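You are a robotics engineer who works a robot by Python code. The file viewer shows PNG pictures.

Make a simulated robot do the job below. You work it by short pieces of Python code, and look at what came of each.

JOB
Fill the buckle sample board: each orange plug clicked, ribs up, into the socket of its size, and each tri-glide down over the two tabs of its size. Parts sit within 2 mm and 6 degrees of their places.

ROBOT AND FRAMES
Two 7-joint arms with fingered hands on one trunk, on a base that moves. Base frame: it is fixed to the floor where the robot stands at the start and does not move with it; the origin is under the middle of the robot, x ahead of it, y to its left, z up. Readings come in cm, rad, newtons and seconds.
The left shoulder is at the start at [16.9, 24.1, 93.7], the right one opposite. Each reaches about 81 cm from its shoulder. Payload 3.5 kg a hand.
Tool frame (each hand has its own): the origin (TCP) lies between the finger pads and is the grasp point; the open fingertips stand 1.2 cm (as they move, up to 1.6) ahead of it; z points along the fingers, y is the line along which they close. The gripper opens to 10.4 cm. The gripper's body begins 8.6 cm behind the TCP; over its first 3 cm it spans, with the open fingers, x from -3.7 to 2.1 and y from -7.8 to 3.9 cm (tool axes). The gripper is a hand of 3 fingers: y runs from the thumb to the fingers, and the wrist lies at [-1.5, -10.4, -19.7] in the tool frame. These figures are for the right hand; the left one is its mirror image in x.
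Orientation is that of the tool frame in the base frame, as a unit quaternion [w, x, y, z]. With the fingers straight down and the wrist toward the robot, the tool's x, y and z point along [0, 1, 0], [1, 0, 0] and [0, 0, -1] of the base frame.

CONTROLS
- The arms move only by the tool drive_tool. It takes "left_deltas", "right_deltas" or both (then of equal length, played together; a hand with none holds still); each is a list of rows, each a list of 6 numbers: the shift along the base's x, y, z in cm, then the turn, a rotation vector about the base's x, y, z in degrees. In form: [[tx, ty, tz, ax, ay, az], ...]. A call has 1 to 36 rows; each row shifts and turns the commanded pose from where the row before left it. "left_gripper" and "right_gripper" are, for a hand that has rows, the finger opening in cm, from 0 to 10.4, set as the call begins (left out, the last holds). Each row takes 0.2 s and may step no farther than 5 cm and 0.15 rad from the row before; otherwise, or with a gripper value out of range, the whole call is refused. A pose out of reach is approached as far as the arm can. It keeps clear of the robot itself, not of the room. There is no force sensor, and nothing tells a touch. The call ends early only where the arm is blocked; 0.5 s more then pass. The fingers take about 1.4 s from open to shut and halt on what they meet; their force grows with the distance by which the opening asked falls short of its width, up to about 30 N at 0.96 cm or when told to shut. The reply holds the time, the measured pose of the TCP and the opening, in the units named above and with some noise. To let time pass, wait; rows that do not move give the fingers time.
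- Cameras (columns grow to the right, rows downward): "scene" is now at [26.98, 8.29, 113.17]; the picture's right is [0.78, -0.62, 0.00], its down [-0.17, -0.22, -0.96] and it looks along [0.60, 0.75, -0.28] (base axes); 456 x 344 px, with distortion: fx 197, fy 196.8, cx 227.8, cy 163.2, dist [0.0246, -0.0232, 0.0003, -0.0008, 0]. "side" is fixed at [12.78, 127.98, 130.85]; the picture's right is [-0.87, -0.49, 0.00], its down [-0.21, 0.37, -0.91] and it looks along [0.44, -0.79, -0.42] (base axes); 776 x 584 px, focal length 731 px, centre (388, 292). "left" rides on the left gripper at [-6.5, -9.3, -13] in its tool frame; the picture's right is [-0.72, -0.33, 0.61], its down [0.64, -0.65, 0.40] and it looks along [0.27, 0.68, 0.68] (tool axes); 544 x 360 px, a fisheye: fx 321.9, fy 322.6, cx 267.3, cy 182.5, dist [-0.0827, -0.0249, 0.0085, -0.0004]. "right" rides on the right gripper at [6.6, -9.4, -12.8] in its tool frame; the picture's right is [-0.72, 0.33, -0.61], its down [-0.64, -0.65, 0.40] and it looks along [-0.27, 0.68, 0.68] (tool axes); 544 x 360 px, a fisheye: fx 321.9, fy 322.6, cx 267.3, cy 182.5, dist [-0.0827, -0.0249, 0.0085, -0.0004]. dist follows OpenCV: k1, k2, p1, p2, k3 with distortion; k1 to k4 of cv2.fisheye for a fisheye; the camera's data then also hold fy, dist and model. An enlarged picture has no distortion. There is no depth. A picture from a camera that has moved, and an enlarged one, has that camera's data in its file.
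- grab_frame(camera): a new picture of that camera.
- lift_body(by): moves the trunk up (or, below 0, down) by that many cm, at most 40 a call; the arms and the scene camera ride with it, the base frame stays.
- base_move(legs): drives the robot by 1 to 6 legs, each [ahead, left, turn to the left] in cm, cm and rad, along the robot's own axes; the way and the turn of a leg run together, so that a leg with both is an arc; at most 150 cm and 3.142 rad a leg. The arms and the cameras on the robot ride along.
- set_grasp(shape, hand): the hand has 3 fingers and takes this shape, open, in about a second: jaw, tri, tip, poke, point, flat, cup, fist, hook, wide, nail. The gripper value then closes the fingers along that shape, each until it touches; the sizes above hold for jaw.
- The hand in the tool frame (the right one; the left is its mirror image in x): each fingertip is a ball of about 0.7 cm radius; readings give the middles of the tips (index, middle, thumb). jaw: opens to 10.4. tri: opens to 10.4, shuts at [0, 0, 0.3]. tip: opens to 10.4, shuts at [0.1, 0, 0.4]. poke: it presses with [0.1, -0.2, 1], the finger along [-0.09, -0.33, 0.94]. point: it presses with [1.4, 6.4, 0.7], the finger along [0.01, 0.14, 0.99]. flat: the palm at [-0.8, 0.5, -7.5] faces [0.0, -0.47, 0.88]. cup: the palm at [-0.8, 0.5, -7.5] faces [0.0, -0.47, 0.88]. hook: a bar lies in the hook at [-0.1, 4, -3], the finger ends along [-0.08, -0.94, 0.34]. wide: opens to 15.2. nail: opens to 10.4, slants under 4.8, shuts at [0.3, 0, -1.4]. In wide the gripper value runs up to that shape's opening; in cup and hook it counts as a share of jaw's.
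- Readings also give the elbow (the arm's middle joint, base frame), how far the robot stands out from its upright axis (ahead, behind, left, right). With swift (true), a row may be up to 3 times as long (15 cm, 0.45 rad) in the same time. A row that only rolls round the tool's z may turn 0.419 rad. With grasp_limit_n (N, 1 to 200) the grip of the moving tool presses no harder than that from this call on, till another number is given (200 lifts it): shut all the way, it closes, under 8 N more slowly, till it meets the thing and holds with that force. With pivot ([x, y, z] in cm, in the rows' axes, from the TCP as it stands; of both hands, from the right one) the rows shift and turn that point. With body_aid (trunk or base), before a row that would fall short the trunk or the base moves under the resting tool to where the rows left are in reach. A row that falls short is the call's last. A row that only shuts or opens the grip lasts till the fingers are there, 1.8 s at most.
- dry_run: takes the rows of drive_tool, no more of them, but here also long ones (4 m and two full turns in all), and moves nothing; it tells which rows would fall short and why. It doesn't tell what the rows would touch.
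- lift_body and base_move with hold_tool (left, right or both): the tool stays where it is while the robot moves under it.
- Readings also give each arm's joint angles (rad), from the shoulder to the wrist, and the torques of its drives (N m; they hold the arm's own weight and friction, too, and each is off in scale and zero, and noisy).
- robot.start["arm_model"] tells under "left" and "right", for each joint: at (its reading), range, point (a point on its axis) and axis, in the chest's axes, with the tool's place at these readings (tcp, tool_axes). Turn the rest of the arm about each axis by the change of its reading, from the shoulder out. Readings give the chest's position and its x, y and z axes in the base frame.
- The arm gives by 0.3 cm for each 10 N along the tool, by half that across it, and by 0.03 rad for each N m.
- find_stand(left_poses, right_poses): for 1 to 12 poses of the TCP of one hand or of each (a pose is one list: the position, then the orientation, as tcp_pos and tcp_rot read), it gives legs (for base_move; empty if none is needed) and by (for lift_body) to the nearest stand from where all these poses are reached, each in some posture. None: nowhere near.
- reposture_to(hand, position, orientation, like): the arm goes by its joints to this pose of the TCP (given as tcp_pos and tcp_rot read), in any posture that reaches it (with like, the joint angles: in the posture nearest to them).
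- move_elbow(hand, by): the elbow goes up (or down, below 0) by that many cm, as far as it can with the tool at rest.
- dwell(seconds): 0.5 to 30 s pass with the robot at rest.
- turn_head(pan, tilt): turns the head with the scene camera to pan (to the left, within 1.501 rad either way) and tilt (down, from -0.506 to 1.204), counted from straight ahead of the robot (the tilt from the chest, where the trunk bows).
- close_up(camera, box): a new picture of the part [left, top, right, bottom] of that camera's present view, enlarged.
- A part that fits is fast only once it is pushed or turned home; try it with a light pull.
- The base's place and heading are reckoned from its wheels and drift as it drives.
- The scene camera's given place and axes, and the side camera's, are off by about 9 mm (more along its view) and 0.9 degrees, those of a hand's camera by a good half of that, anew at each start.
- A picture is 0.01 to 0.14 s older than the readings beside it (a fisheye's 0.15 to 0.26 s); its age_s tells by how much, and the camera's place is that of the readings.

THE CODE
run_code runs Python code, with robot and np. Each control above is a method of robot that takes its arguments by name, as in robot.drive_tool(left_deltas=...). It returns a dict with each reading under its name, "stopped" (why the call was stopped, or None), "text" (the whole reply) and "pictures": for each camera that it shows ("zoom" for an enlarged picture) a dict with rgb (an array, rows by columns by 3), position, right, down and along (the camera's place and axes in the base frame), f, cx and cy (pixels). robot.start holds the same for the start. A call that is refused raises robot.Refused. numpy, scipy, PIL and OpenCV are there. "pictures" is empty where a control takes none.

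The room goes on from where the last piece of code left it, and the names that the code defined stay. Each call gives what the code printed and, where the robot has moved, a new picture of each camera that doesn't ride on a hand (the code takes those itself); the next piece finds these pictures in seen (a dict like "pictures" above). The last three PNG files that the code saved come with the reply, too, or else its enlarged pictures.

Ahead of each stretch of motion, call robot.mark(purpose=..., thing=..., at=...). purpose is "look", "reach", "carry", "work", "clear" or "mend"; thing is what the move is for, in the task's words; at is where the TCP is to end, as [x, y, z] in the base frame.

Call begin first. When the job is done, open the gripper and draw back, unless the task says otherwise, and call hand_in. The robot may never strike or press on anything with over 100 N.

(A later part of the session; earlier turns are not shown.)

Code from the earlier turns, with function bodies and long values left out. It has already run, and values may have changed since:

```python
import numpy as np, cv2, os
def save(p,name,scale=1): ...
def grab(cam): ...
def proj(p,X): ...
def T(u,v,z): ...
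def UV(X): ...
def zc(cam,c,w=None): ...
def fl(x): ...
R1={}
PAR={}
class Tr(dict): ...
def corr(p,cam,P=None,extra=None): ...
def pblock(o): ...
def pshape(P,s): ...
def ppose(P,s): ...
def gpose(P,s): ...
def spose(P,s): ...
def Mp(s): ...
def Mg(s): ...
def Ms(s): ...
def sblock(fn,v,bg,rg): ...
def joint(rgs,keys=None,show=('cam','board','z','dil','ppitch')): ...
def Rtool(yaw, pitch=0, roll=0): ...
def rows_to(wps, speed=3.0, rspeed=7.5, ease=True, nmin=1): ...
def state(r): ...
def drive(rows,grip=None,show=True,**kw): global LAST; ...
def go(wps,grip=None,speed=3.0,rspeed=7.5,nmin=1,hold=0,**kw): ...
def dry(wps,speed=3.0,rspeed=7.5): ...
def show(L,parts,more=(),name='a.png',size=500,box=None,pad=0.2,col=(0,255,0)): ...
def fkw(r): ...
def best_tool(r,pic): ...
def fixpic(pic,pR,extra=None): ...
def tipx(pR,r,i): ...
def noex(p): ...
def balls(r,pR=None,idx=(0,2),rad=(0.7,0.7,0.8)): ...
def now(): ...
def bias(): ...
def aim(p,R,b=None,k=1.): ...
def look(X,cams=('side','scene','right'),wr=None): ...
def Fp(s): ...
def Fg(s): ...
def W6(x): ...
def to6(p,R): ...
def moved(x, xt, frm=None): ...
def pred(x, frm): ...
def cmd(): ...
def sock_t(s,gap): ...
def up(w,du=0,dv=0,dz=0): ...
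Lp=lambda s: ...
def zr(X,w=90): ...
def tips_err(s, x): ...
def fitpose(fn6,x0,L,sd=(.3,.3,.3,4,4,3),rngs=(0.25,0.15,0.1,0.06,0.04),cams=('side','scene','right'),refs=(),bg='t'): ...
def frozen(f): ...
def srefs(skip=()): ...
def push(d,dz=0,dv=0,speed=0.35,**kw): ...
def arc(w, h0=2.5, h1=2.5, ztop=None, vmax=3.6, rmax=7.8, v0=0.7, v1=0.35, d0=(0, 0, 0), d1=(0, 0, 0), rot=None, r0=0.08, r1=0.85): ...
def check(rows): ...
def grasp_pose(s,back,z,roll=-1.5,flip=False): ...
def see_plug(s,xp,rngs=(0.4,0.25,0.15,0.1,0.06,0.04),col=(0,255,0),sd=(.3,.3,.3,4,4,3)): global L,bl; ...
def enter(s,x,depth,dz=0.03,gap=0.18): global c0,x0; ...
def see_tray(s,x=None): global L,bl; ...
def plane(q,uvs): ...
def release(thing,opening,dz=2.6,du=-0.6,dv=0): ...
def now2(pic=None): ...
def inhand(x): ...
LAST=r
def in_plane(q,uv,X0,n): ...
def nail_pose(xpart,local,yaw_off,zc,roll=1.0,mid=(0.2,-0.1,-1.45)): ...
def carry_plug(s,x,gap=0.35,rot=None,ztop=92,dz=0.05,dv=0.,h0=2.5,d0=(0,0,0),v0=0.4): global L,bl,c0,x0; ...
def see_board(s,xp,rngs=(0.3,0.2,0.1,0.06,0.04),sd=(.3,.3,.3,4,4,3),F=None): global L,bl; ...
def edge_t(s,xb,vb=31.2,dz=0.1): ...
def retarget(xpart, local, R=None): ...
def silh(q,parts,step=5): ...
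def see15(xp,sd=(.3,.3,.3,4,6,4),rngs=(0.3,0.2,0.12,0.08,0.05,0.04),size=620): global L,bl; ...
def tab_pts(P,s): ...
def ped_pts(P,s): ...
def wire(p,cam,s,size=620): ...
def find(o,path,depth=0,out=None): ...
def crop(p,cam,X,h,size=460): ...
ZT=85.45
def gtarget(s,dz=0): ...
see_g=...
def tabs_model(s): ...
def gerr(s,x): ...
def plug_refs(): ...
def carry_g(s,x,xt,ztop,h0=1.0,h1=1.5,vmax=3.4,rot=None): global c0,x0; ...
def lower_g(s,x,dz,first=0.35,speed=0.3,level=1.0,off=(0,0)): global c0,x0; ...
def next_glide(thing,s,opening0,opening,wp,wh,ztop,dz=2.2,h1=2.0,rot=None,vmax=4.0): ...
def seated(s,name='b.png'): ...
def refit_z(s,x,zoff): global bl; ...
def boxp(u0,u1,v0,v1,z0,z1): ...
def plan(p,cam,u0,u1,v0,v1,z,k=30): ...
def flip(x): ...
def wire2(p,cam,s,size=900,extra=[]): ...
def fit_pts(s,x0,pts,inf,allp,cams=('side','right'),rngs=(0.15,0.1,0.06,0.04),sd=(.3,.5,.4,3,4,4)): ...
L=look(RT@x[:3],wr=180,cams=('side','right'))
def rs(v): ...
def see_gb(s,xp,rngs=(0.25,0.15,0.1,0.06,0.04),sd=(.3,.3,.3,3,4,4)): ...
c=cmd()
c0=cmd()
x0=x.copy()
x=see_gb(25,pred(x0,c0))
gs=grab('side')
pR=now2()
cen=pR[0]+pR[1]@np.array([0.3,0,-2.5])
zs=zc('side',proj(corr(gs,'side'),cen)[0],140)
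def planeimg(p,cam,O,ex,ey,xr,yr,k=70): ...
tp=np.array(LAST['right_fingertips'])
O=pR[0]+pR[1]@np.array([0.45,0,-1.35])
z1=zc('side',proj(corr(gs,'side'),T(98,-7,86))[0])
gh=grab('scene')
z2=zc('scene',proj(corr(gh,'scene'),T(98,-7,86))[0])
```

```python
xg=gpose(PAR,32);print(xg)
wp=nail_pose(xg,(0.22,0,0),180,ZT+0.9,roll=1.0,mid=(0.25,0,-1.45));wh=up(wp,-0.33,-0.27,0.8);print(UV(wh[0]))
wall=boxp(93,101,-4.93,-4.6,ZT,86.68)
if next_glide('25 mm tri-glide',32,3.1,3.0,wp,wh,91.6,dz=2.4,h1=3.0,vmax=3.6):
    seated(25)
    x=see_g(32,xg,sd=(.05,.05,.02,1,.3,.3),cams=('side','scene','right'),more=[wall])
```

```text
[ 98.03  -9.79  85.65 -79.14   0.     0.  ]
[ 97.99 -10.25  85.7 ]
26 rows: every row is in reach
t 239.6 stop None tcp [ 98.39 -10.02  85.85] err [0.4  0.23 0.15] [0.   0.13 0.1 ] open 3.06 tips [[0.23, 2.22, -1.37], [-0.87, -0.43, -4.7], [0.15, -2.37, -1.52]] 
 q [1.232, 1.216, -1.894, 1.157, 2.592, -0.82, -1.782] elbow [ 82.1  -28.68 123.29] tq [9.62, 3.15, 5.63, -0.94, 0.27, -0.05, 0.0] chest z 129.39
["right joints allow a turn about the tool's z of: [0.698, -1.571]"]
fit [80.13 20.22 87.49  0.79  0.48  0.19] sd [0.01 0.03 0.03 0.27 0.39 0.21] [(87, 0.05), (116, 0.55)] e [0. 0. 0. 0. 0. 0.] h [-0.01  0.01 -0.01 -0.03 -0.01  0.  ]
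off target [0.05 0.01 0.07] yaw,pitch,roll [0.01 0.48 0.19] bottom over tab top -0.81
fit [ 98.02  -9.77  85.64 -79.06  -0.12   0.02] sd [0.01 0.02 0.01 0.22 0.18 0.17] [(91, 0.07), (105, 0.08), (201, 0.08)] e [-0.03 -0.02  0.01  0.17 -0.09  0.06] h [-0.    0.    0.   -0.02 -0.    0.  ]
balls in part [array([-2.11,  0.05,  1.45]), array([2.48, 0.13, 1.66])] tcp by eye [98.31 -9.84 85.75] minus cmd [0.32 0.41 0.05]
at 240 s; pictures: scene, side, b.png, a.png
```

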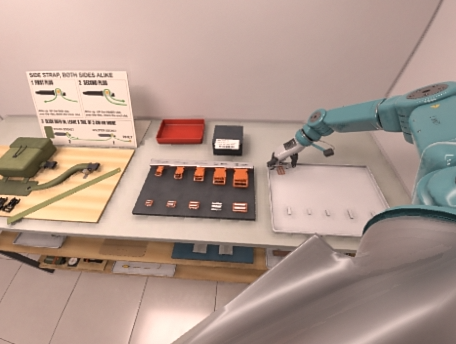

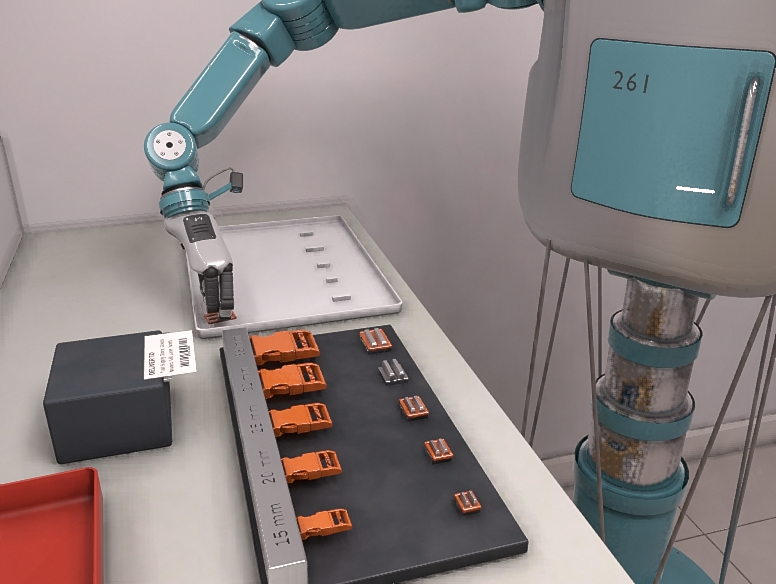

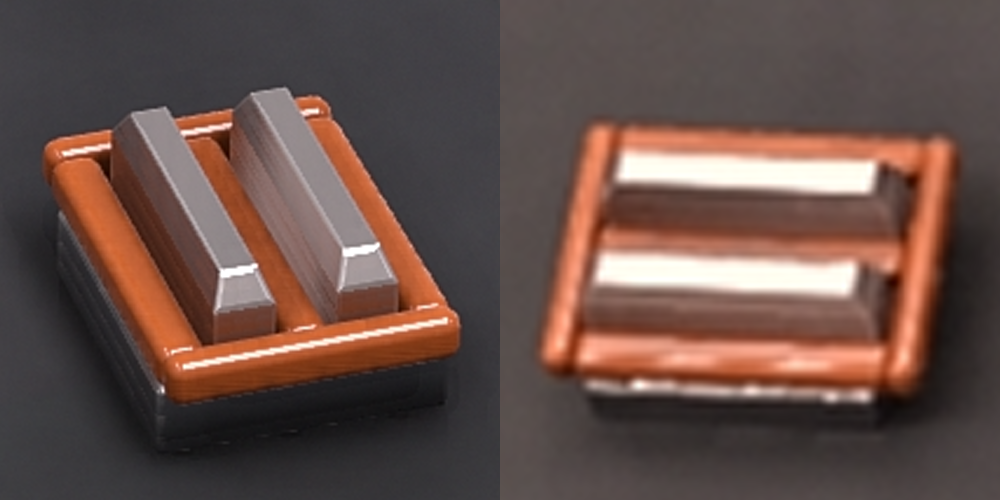

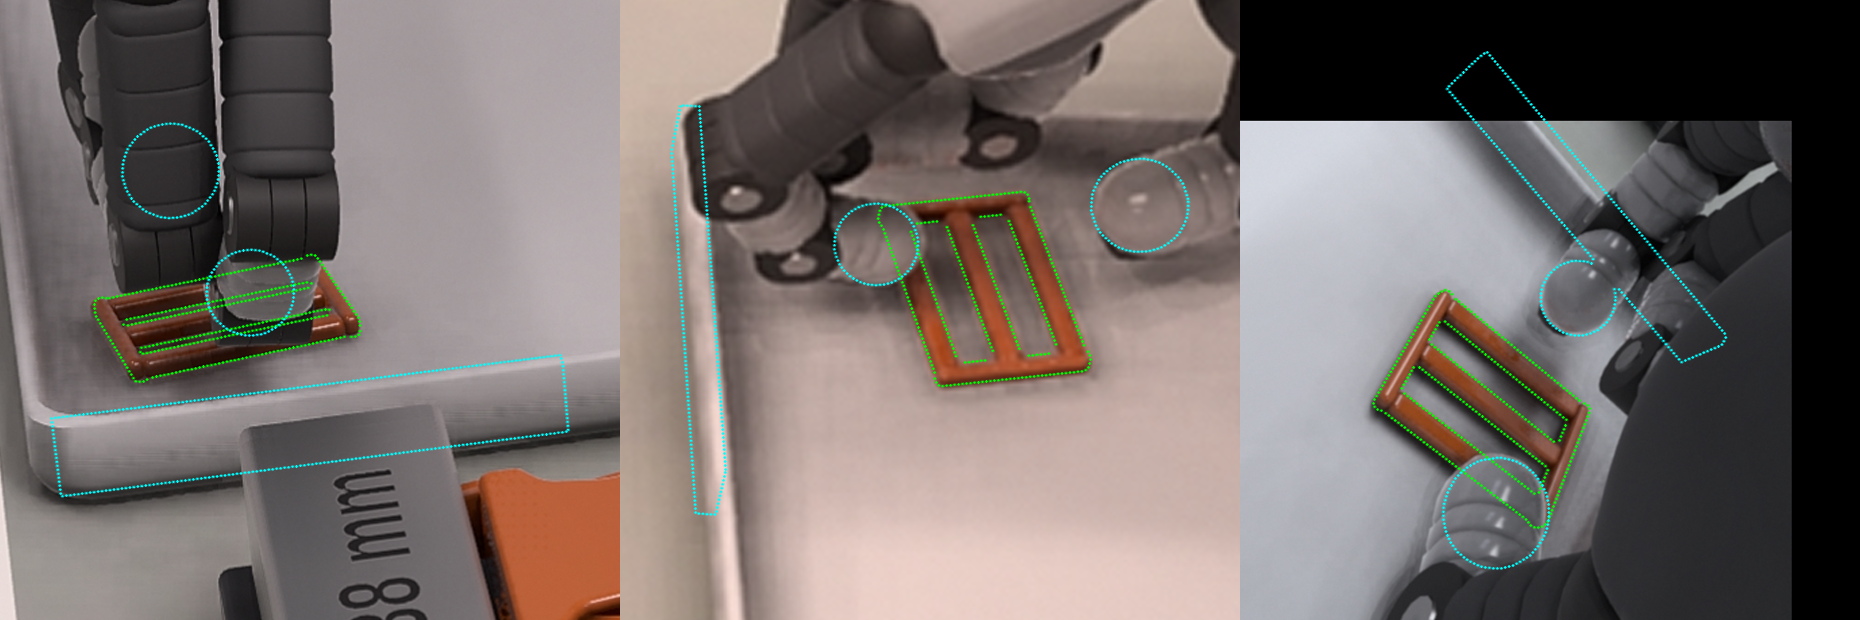

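```python
xg=x.copy()
drive([fl(np.r_[T(0.0,0.01,d),0,0,0]) for d in(-0.33,-0.3,-0.23)])
x=see_g(32,xg,sd=(.05,.05,.02,1,.3,.3),cams=('side','scene','right'))
```

```text
t 240.6 stop None tcp [ 98.32 -10.04  85.02] err [0.33 0.19 0.18] [-0.14  0.06 -0.  ] open 3.06 tips [[0.23, 2.22, -1.37], [-0.87, -0.43, -4.7], [0.15, -2.37, -1.52]] 
 q [1.141, 1.203, -1.789, 1.129, 2.557, -0.831, -1.778] elbow [ 81.42 -28.6  122.11] tq [9.37, 3.79, 5.81, -0.78, 0.35, 0.0, -0.02] chest z 129.42
["right joints allow a turn about the tool's z of: [0.698, -1.571]"]
fit [ 98.02  -9.78  85.64 -78.96  -0.27  -0.02] sd [0.01 0.02 0.01 0.2  0.2  0.17] [(41, 0.08), (116, 0.09), (214, 0.09)] e [ 0.02  0.03  0.03 -0.03  0.07  0.04] h [-0.01  0.    0.   -0.02 -0.   -0.  ]
balls in part [array([-2.06,  0.09,  0.67]), array([2.52, 0.15, 0.88])] tcp by eye [98.35 -9.89 84.97] minus cmd [0.37 0.33 0.13]
at 241 s; pictures: scene, side, a.png
```

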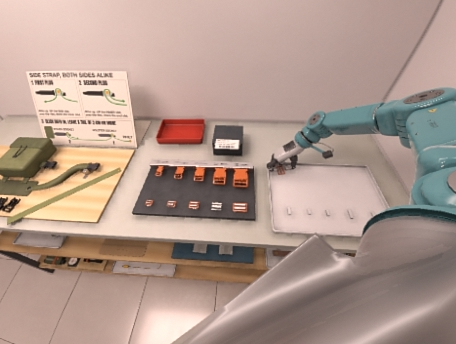

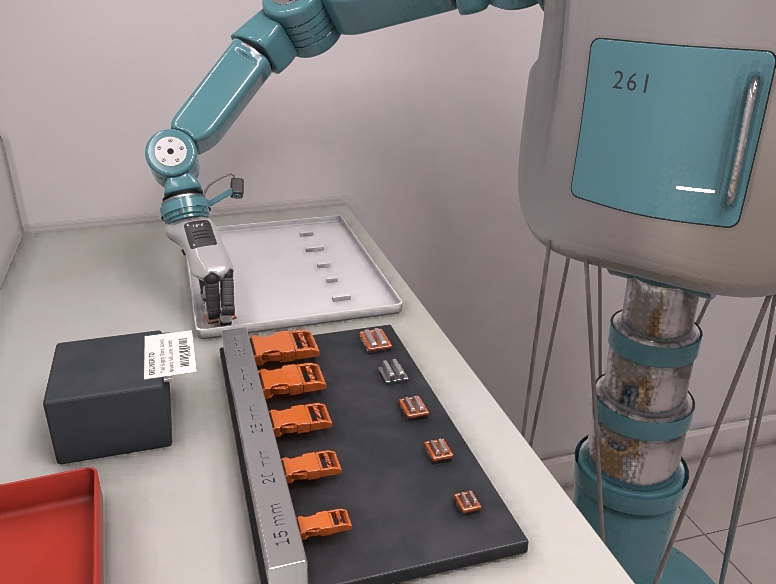

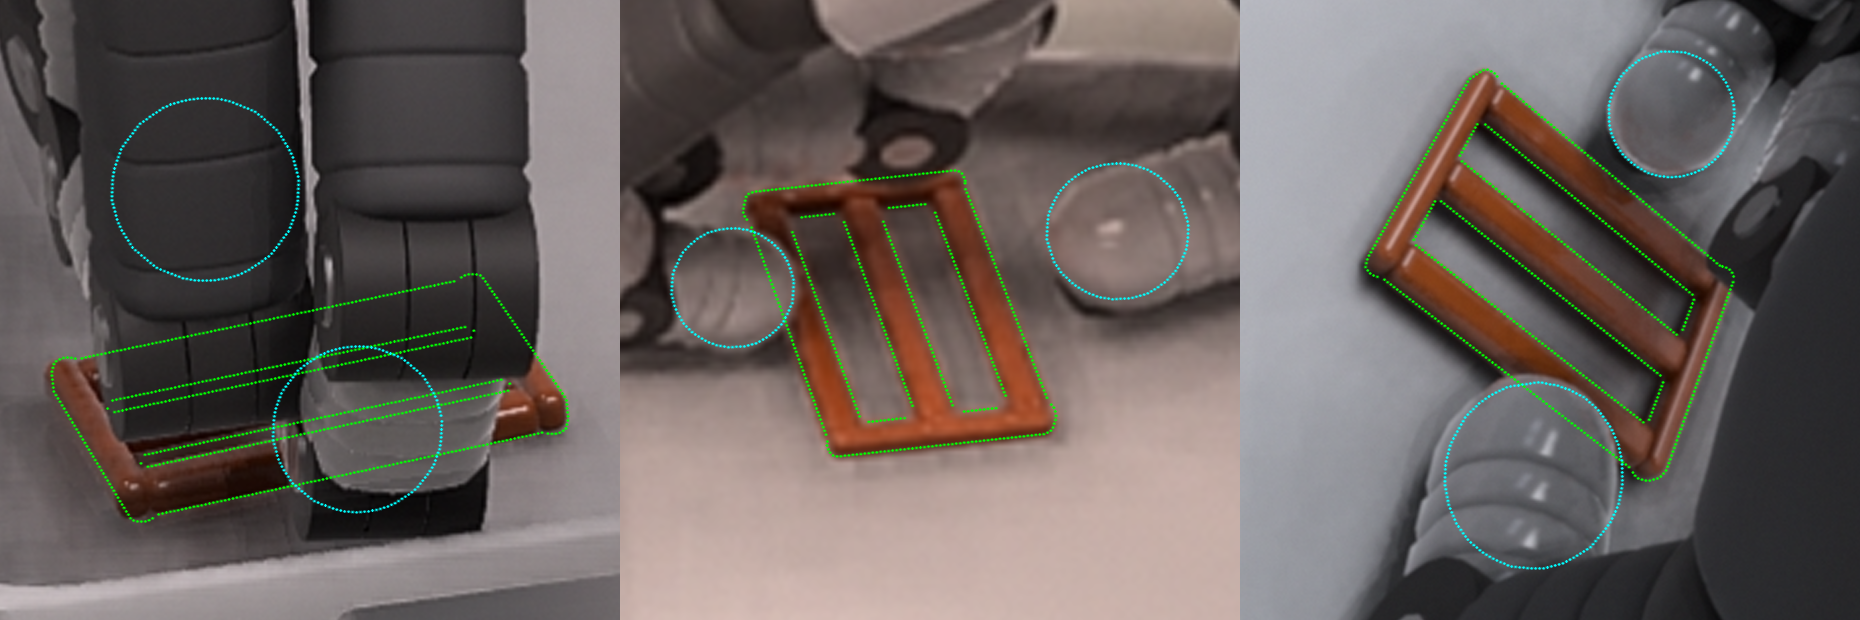

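```python
drive([fl(np.r_[T(-0.03,0.0,-0.11),0,0,0])],show=False)
drive([[0.]*6]*4,grip=0,grasp_limit_n=3.5)
xp=xg.copy();xp[:2]+=[0.05,-0.28]
x=see_g(32,xp,sd=(.2,.2,.1,4,5,5),cams=('side','scene','right'),rngs=(0.25,0.15,0.1,0.06,0.04))
```

```text
t 242.5 stop None tcp [98.45 -9.97 84.85] err [0.49 0.26 0.12] [-0.14  0.06 -0.  ] open 2.06 tips [[0.2, 1.65, -1.29], [-0.93, -0.44, -5.23], [0.22, -2.04, -1.38]] 
 q [1.14, 1.203, -1.787, 1.126, 2.559, -0.831, -1.782] elbow [ 81.72 -28.62 122.35] tq [9.7, 3.97, 5.28, -0.39, 0.27, -0.04, -0.03] chest z 129.42
["right joints allow a turn about the tool's z of: [0.698, -1.222]"]
fit [ 98.08 -10.11  85.65 -79.11  -0.11   0.03] sd [0.   0.04 0.02 0.2  0.27 0.2 ] [(35, 0.1), (110, 0.09), (207, 0.13)] e [-0.01  0.02  0.06  0.04 -0.06  0.05] h [-0.    0.    0.   -0.02 -0.   -0.  ]
balls in part [array([-1.88,  0.12,  0.44]), array([1.81, 0.1 , 0.59])] tcp by eye [98.35 -9.85 84.83] minus cmd [0.39 0.37 0.1 ]
at 243 s; pictures: scene, side, a.png
```

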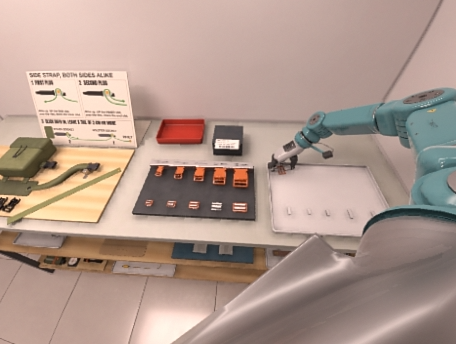

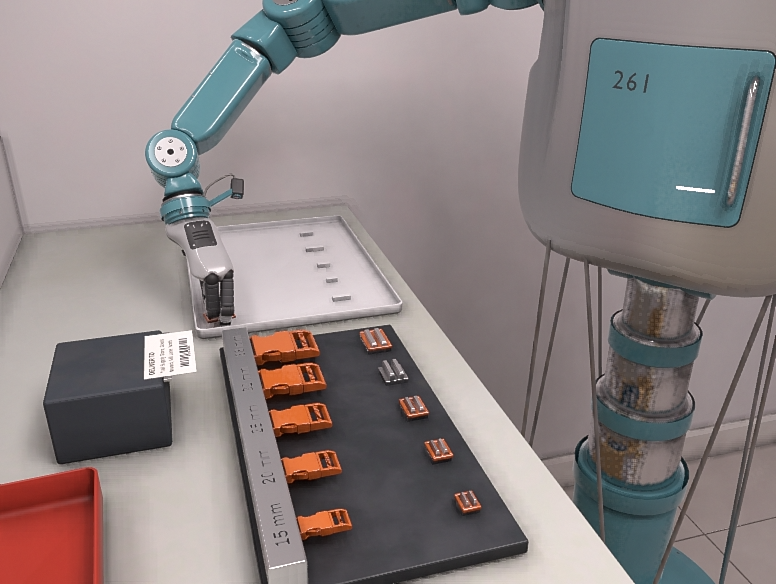

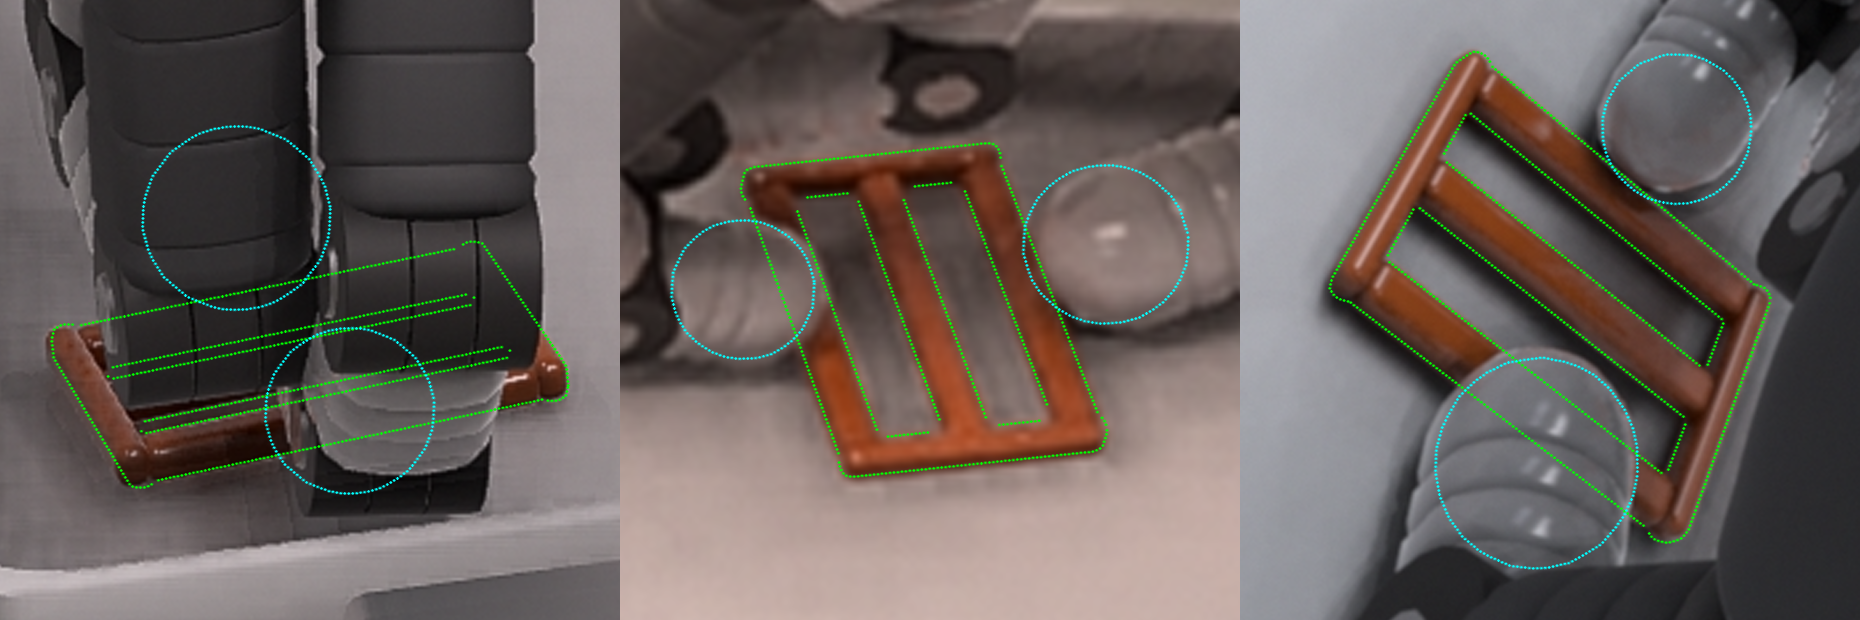

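```python
robot.mark(purpose='carry',thing='32 mm tri-glide to its tabs',at=fl(T(80.17,12.7,86.7)))
c0=cmd();x0=x.copy()
drive([fl([0,0,d,0,0,0]) for d in(0.3,0.5,0.8,0.9)])
x=see_g(32,pred(x0,c0),sd=(.3,.3,.3,3,6,6),cams=('side','scene','right'),rngs=(0.25,0.15,0.1,0.06,0.04))
```

```text
t 243.7 stop None tcp [ 98.26 -10.02  87.4 ] err [0.3  0.2  0.17] [-0.14  0.06 -0.  ] open 2.06 tips [[0.2, 1.65, -1.29], [-0.88, -0.34, -5.38], [0.22, -2.04, -1.38]] 
 q [1.199, 1.262, -1.785, 1.215, 2.485, -0.841, -1.7] elbow [ 81.24 -29.73 123.81] tq [9.59, 4.05, 6.46, -0.17, 0.31, -0.12, -0.01] chest z 129.42
["right joints allow a turn about the tool's z of: [0.524, -1.745]"]
fit [ 98.04 -10.13  88.1  -79.4   -1.05   1.6 ] sd [0.01 0.04 0.02 0.22 0.27 0.22] [(65, 0.11), (111, 0.13), (215, 0.09)] e [ 0.01  0.04  0.08 -0.02  0.01 -0.07] h [-0.   -0.01  0.    0.01 -0.   -0.  ]
balls in part [array([-1.84,  0.12,  0.5 ]), array([1.85, 0.13, 0.6 ])] tcp by eye [98.32 -9.89 87.31] minus cmd [0.36 0.33 0.08]
at 244 s; pictures: scene, side, a.png
```

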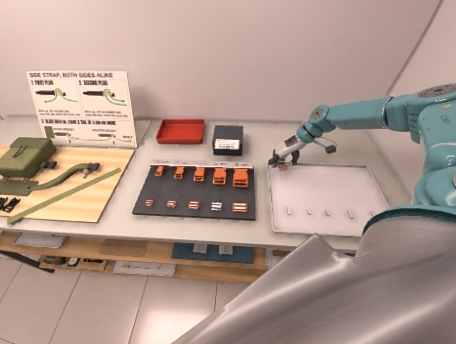

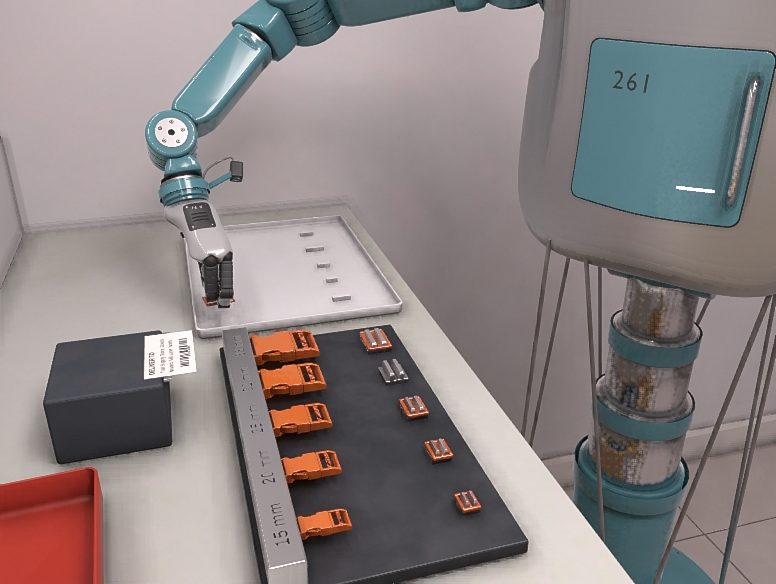

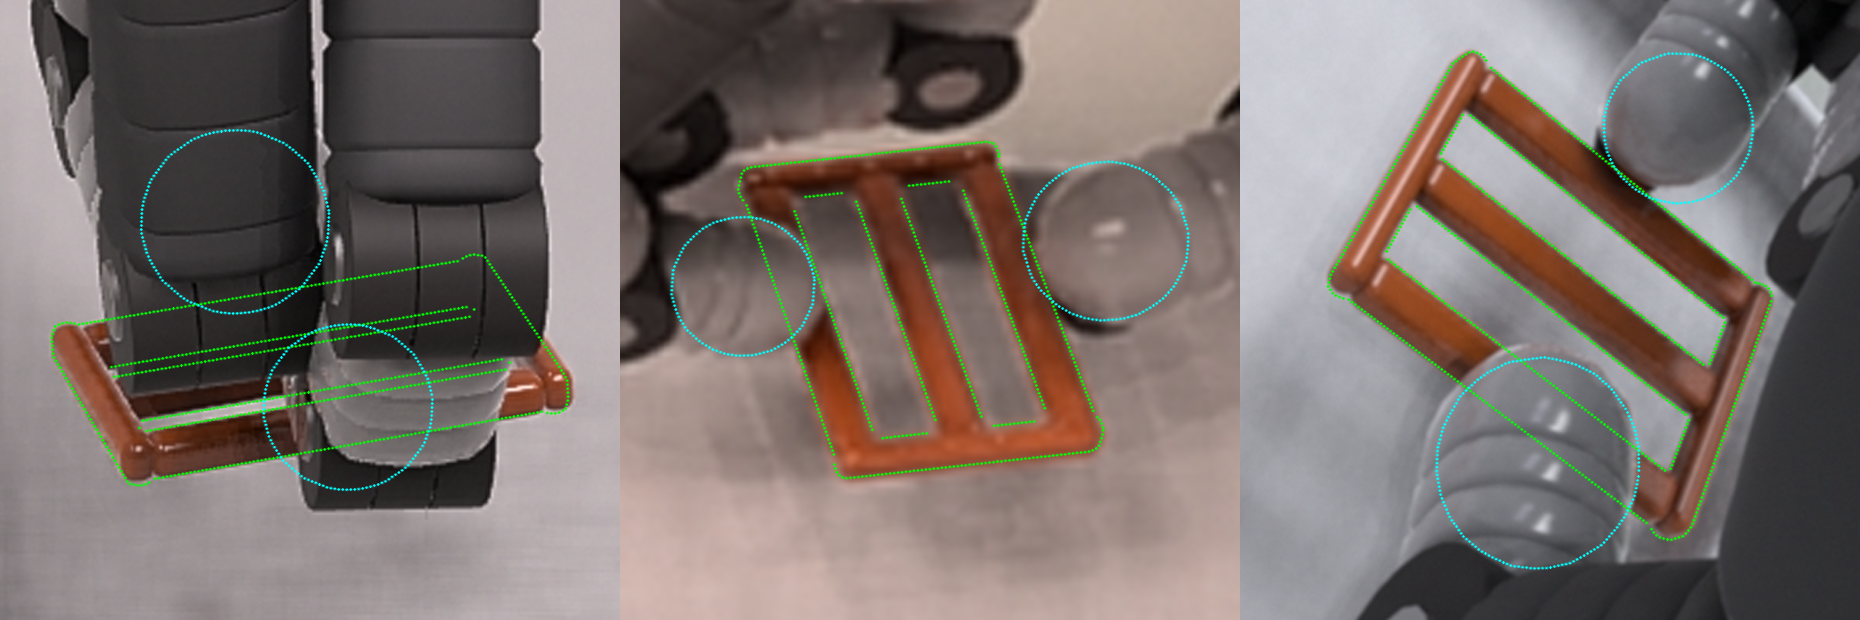

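```python
x=flip(x);print(x)
xt=gtarget(32,1.35);xt[:2]+=[-0.09,-0.66]
CAMS=('side','right')
c0=cmd();x0=x.copy();w=moved(x,xt);rows=arc(w,h0=2.5,h1=1.5,ztop=91.5,vmax=3.2,v0=0.9)
if check(rows):
    drive(rows);xp=pred(x0,c0);xp[:2]+=[0.09,0.66];x=see_gb(32,xp,rngs=(0.35,0.25,0.15,0.1,0.06,0.04))
    im,inf,allp=wire2(L['right'],'right',32);save(im,'b.png')
```

```text
[ 98.04 -10.13  88.1  100.6    1.05  -1.6 ]
19 rows: every row is in reach
t 247.9 stop None tcp [80.31 12.58 87.98] err [0.3  0.42 0.08] [-0.17 -0.12  0.39] open 2.06 tips [[0.2, 1.65, -1.29], [-0.88, -0.34, -5.38], [0.22, -2.04, -1.38]] 
 q [1.033, 0.649, -1.681, 2.039, 0.354, -1.716, 2.133] elbow [ 82.41 -14.03 114.58] tq [11.6, 0.96, 5.82, 3.51, -0.35, -0.17, -0.02] chest z 129.37
["right joints allow a turn about the tool's z of: [1.047, -1.745]"]
fit [80.21 12.75 88.7   0.96 -0.75 -0.47] sd [0.02 0.06 0.04 0.2  0.29 0.17] [(167, 0.09), (211, 0.11)] e [ 0.04 -0.03  0.06  0.2   0.11  0.05] h [0. 0. 0. 0. 0. 0.]
balls in part [array([ 1.8 , -0.11,  0.57]), array([-1.89, -0.12,  0.68])] tcp by eye [80.37 12.48 87.99] minus cmd [0.36 0.32 0.08]
off target [0.04 0.05 1.28] yaw,pitch,roll [ 0.18 -0.75 -0.47] bottom over tab top 0.4
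at 248 s; pictures: scene, side, a.png, b.png
```

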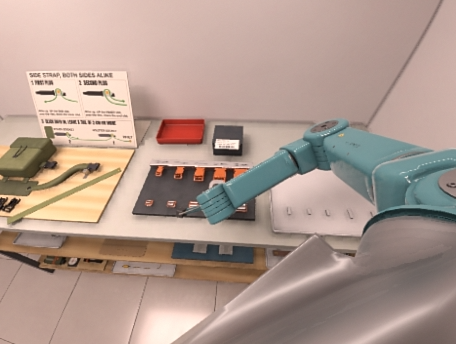

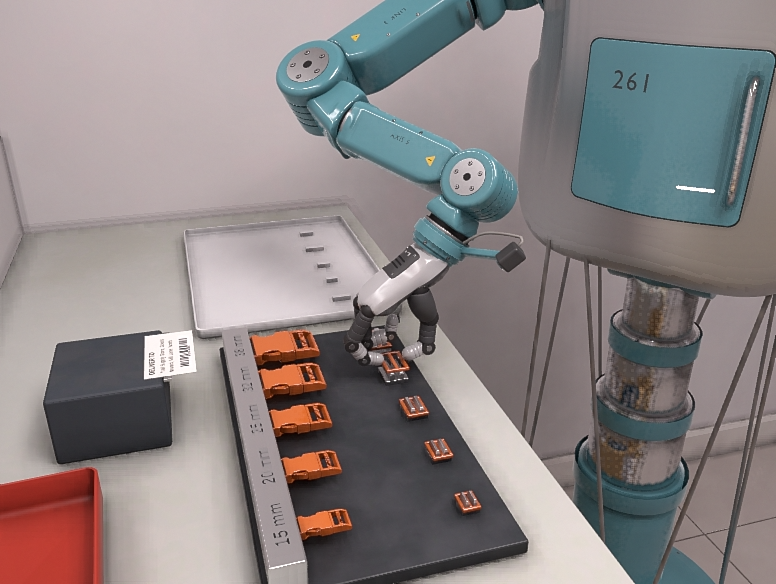

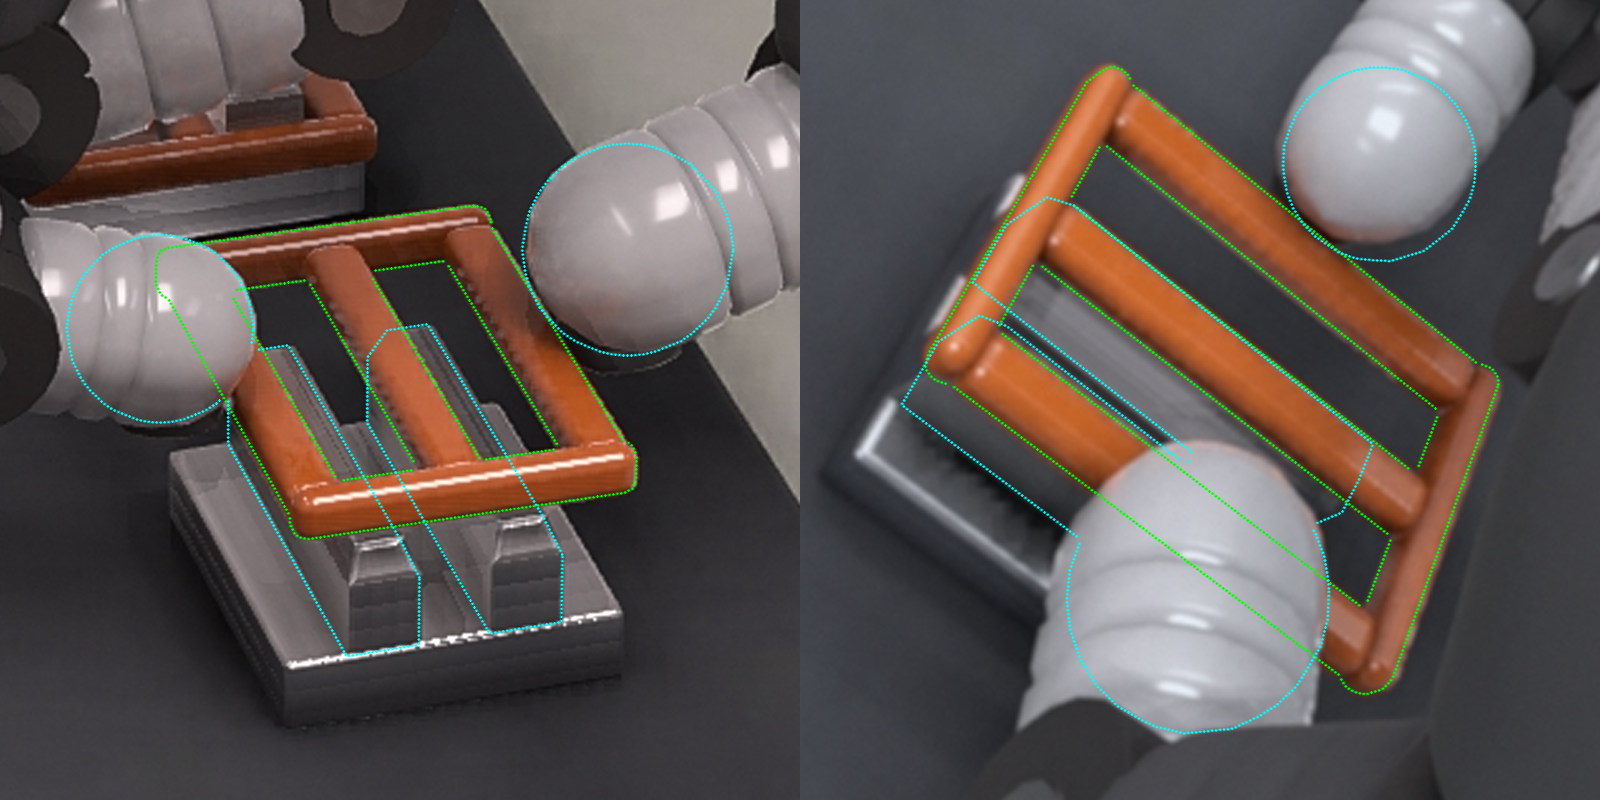

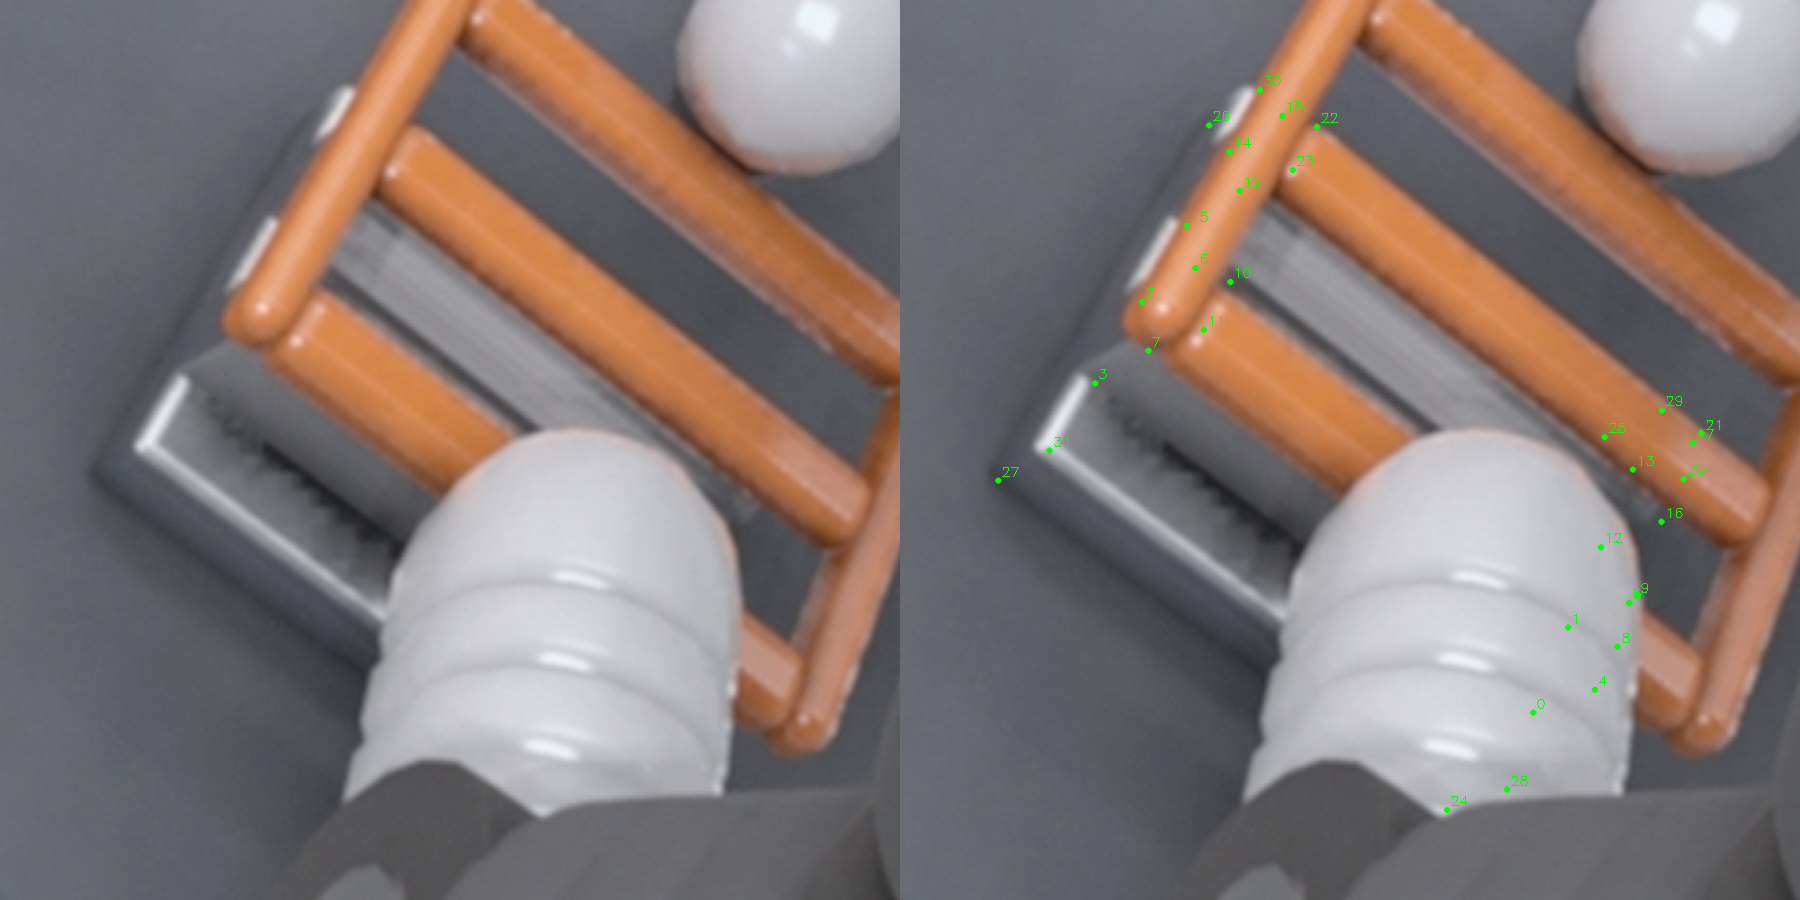

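```python
c=cmd();c0=cmd();x0=x.copy()
drive(rows_to([up(c,-0.02,0.02,-0.62)],speed=0.22,ease=False))
x=see_gb(32,pred(x0,c0))
```

```text
t 248.8 stop None tcp [80.32 12.4  87.32] err [0.33 0.22 0.04] [-0.17 -0.12  0.39] open 2.06 tips [[0.2, 1.65, -1.29], [-0.88, -0.34, -5.38], [0.22, -2.04, -1.38]] 
 q [1.025, 0.648, -1.684, 2.021, 0.344, -1.702, 2.133] elbow [ 82.14 -14.15 114.26] tq [10.69, 0.65, 5.79, 2.91, -0.49, -0.13, -0.01] chest z 129.38
["right joints allow a turn about the tool's z of: [1.047, -1.745]"]
fit [80.25 12.67 88.1   0.86 -0.68 -0.82] sd [0.02 0.06 0.04 0.21 0.3  0.17] [(170, 0.11), (211, 0.12)] e [ 0.06 -0.04  0.07  0.22  0.15  0.03] h [0. 0. 0. 0. 0. 0.]
balls in part [array([ 1.79, -0.1 ,  0.58]), array([-1.89, -0.12,  0.69])] tcp by eye [80.41 12.39 87.4 ] minus cmd [0.42 0.22 0.12]
off target [ 0.09 -0.03  0.68] yaw,pitch,roll [ 0.08 -0.68 -0.82] bottom over tab top -0.2
at 249 s; pictures: scene, side, a.png
```

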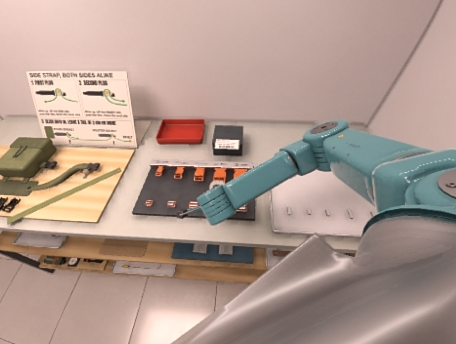

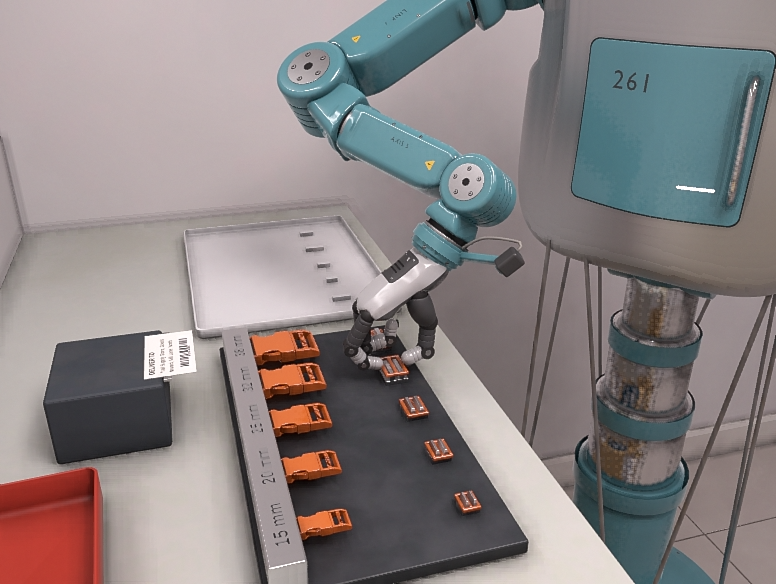

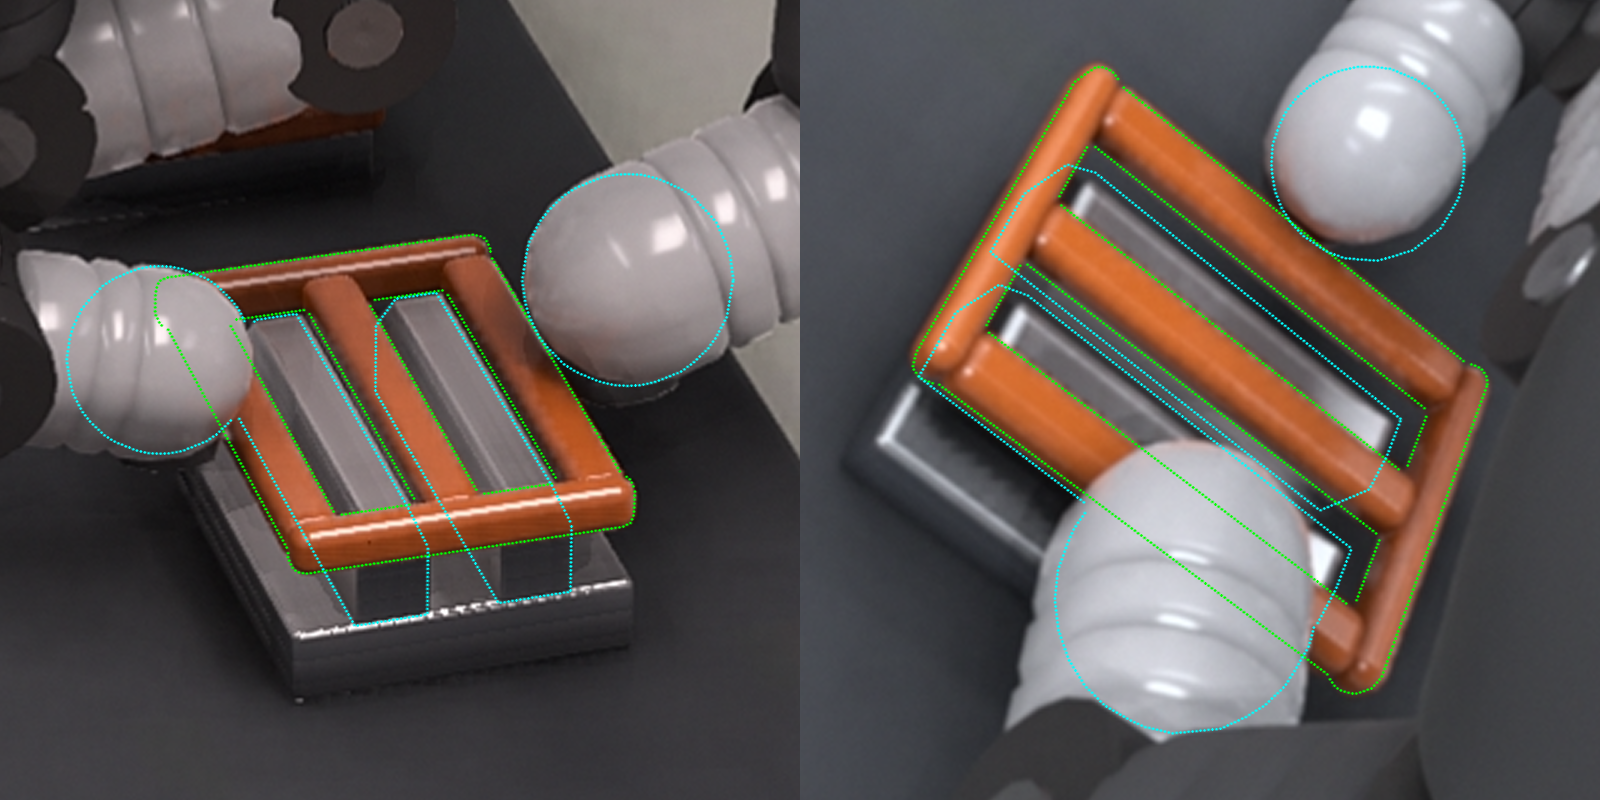

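```python
c=cmd();c0=cmd();x0=x.copy()
drive(rows_to([up(c,-0.09,0.04,-0.15),up(c,-0.09,0.04,-0.56)],speed=0.2,ease=False))
x=see_gb(32,pred(x0,c0))
```

```text
t 249.7 stop None tcp [80.23 12.52 86.89] err [0.33 0.31 0.17] [-0.02 -0.18  0.28] open 1.99 tips [[0.2, 1.65, -1.29], [-0.88, -0.34, -5.38], [0.22, -2.04, -1.38]] 
 q [1.014, 0.641, -1.688, 2.009, 0.335, -1.693, 2.136] elbow [ 82.16 -13.66 114.01] tq [10.6, 1.28, 5.82, 2.9, -0.46, -0.11, -0.03] chest z 129.38
["right joints allow a turn about the tool's z of: [1.047, -1.745]"]
fit [80.13 12.84 87.65 -0.82  0.35 -2.09] sd [0.02 0.06 0.04 0.23 0.35 0.18] [(108, 0.15), (109, 0.14)] e [-0.03  0.01  0.02 -0.14 -0.12  0.09] h [0. 0. 0. 0. 0. 0.]
balls in part [array([ 1.64, -0.1 ,  0.46]), array([-2.05, -0.22,  0.53])] tcp by eye [80.12 12.53 86.81] minus cmd [0.22 0.32 0.09]
off target [-0.04  0.14  0.23] yaw,pitch,roll [-1.6   0.35 -2.09] bottom over tab top -0.65
at 250 s; pictures: scene, side, a.png
```

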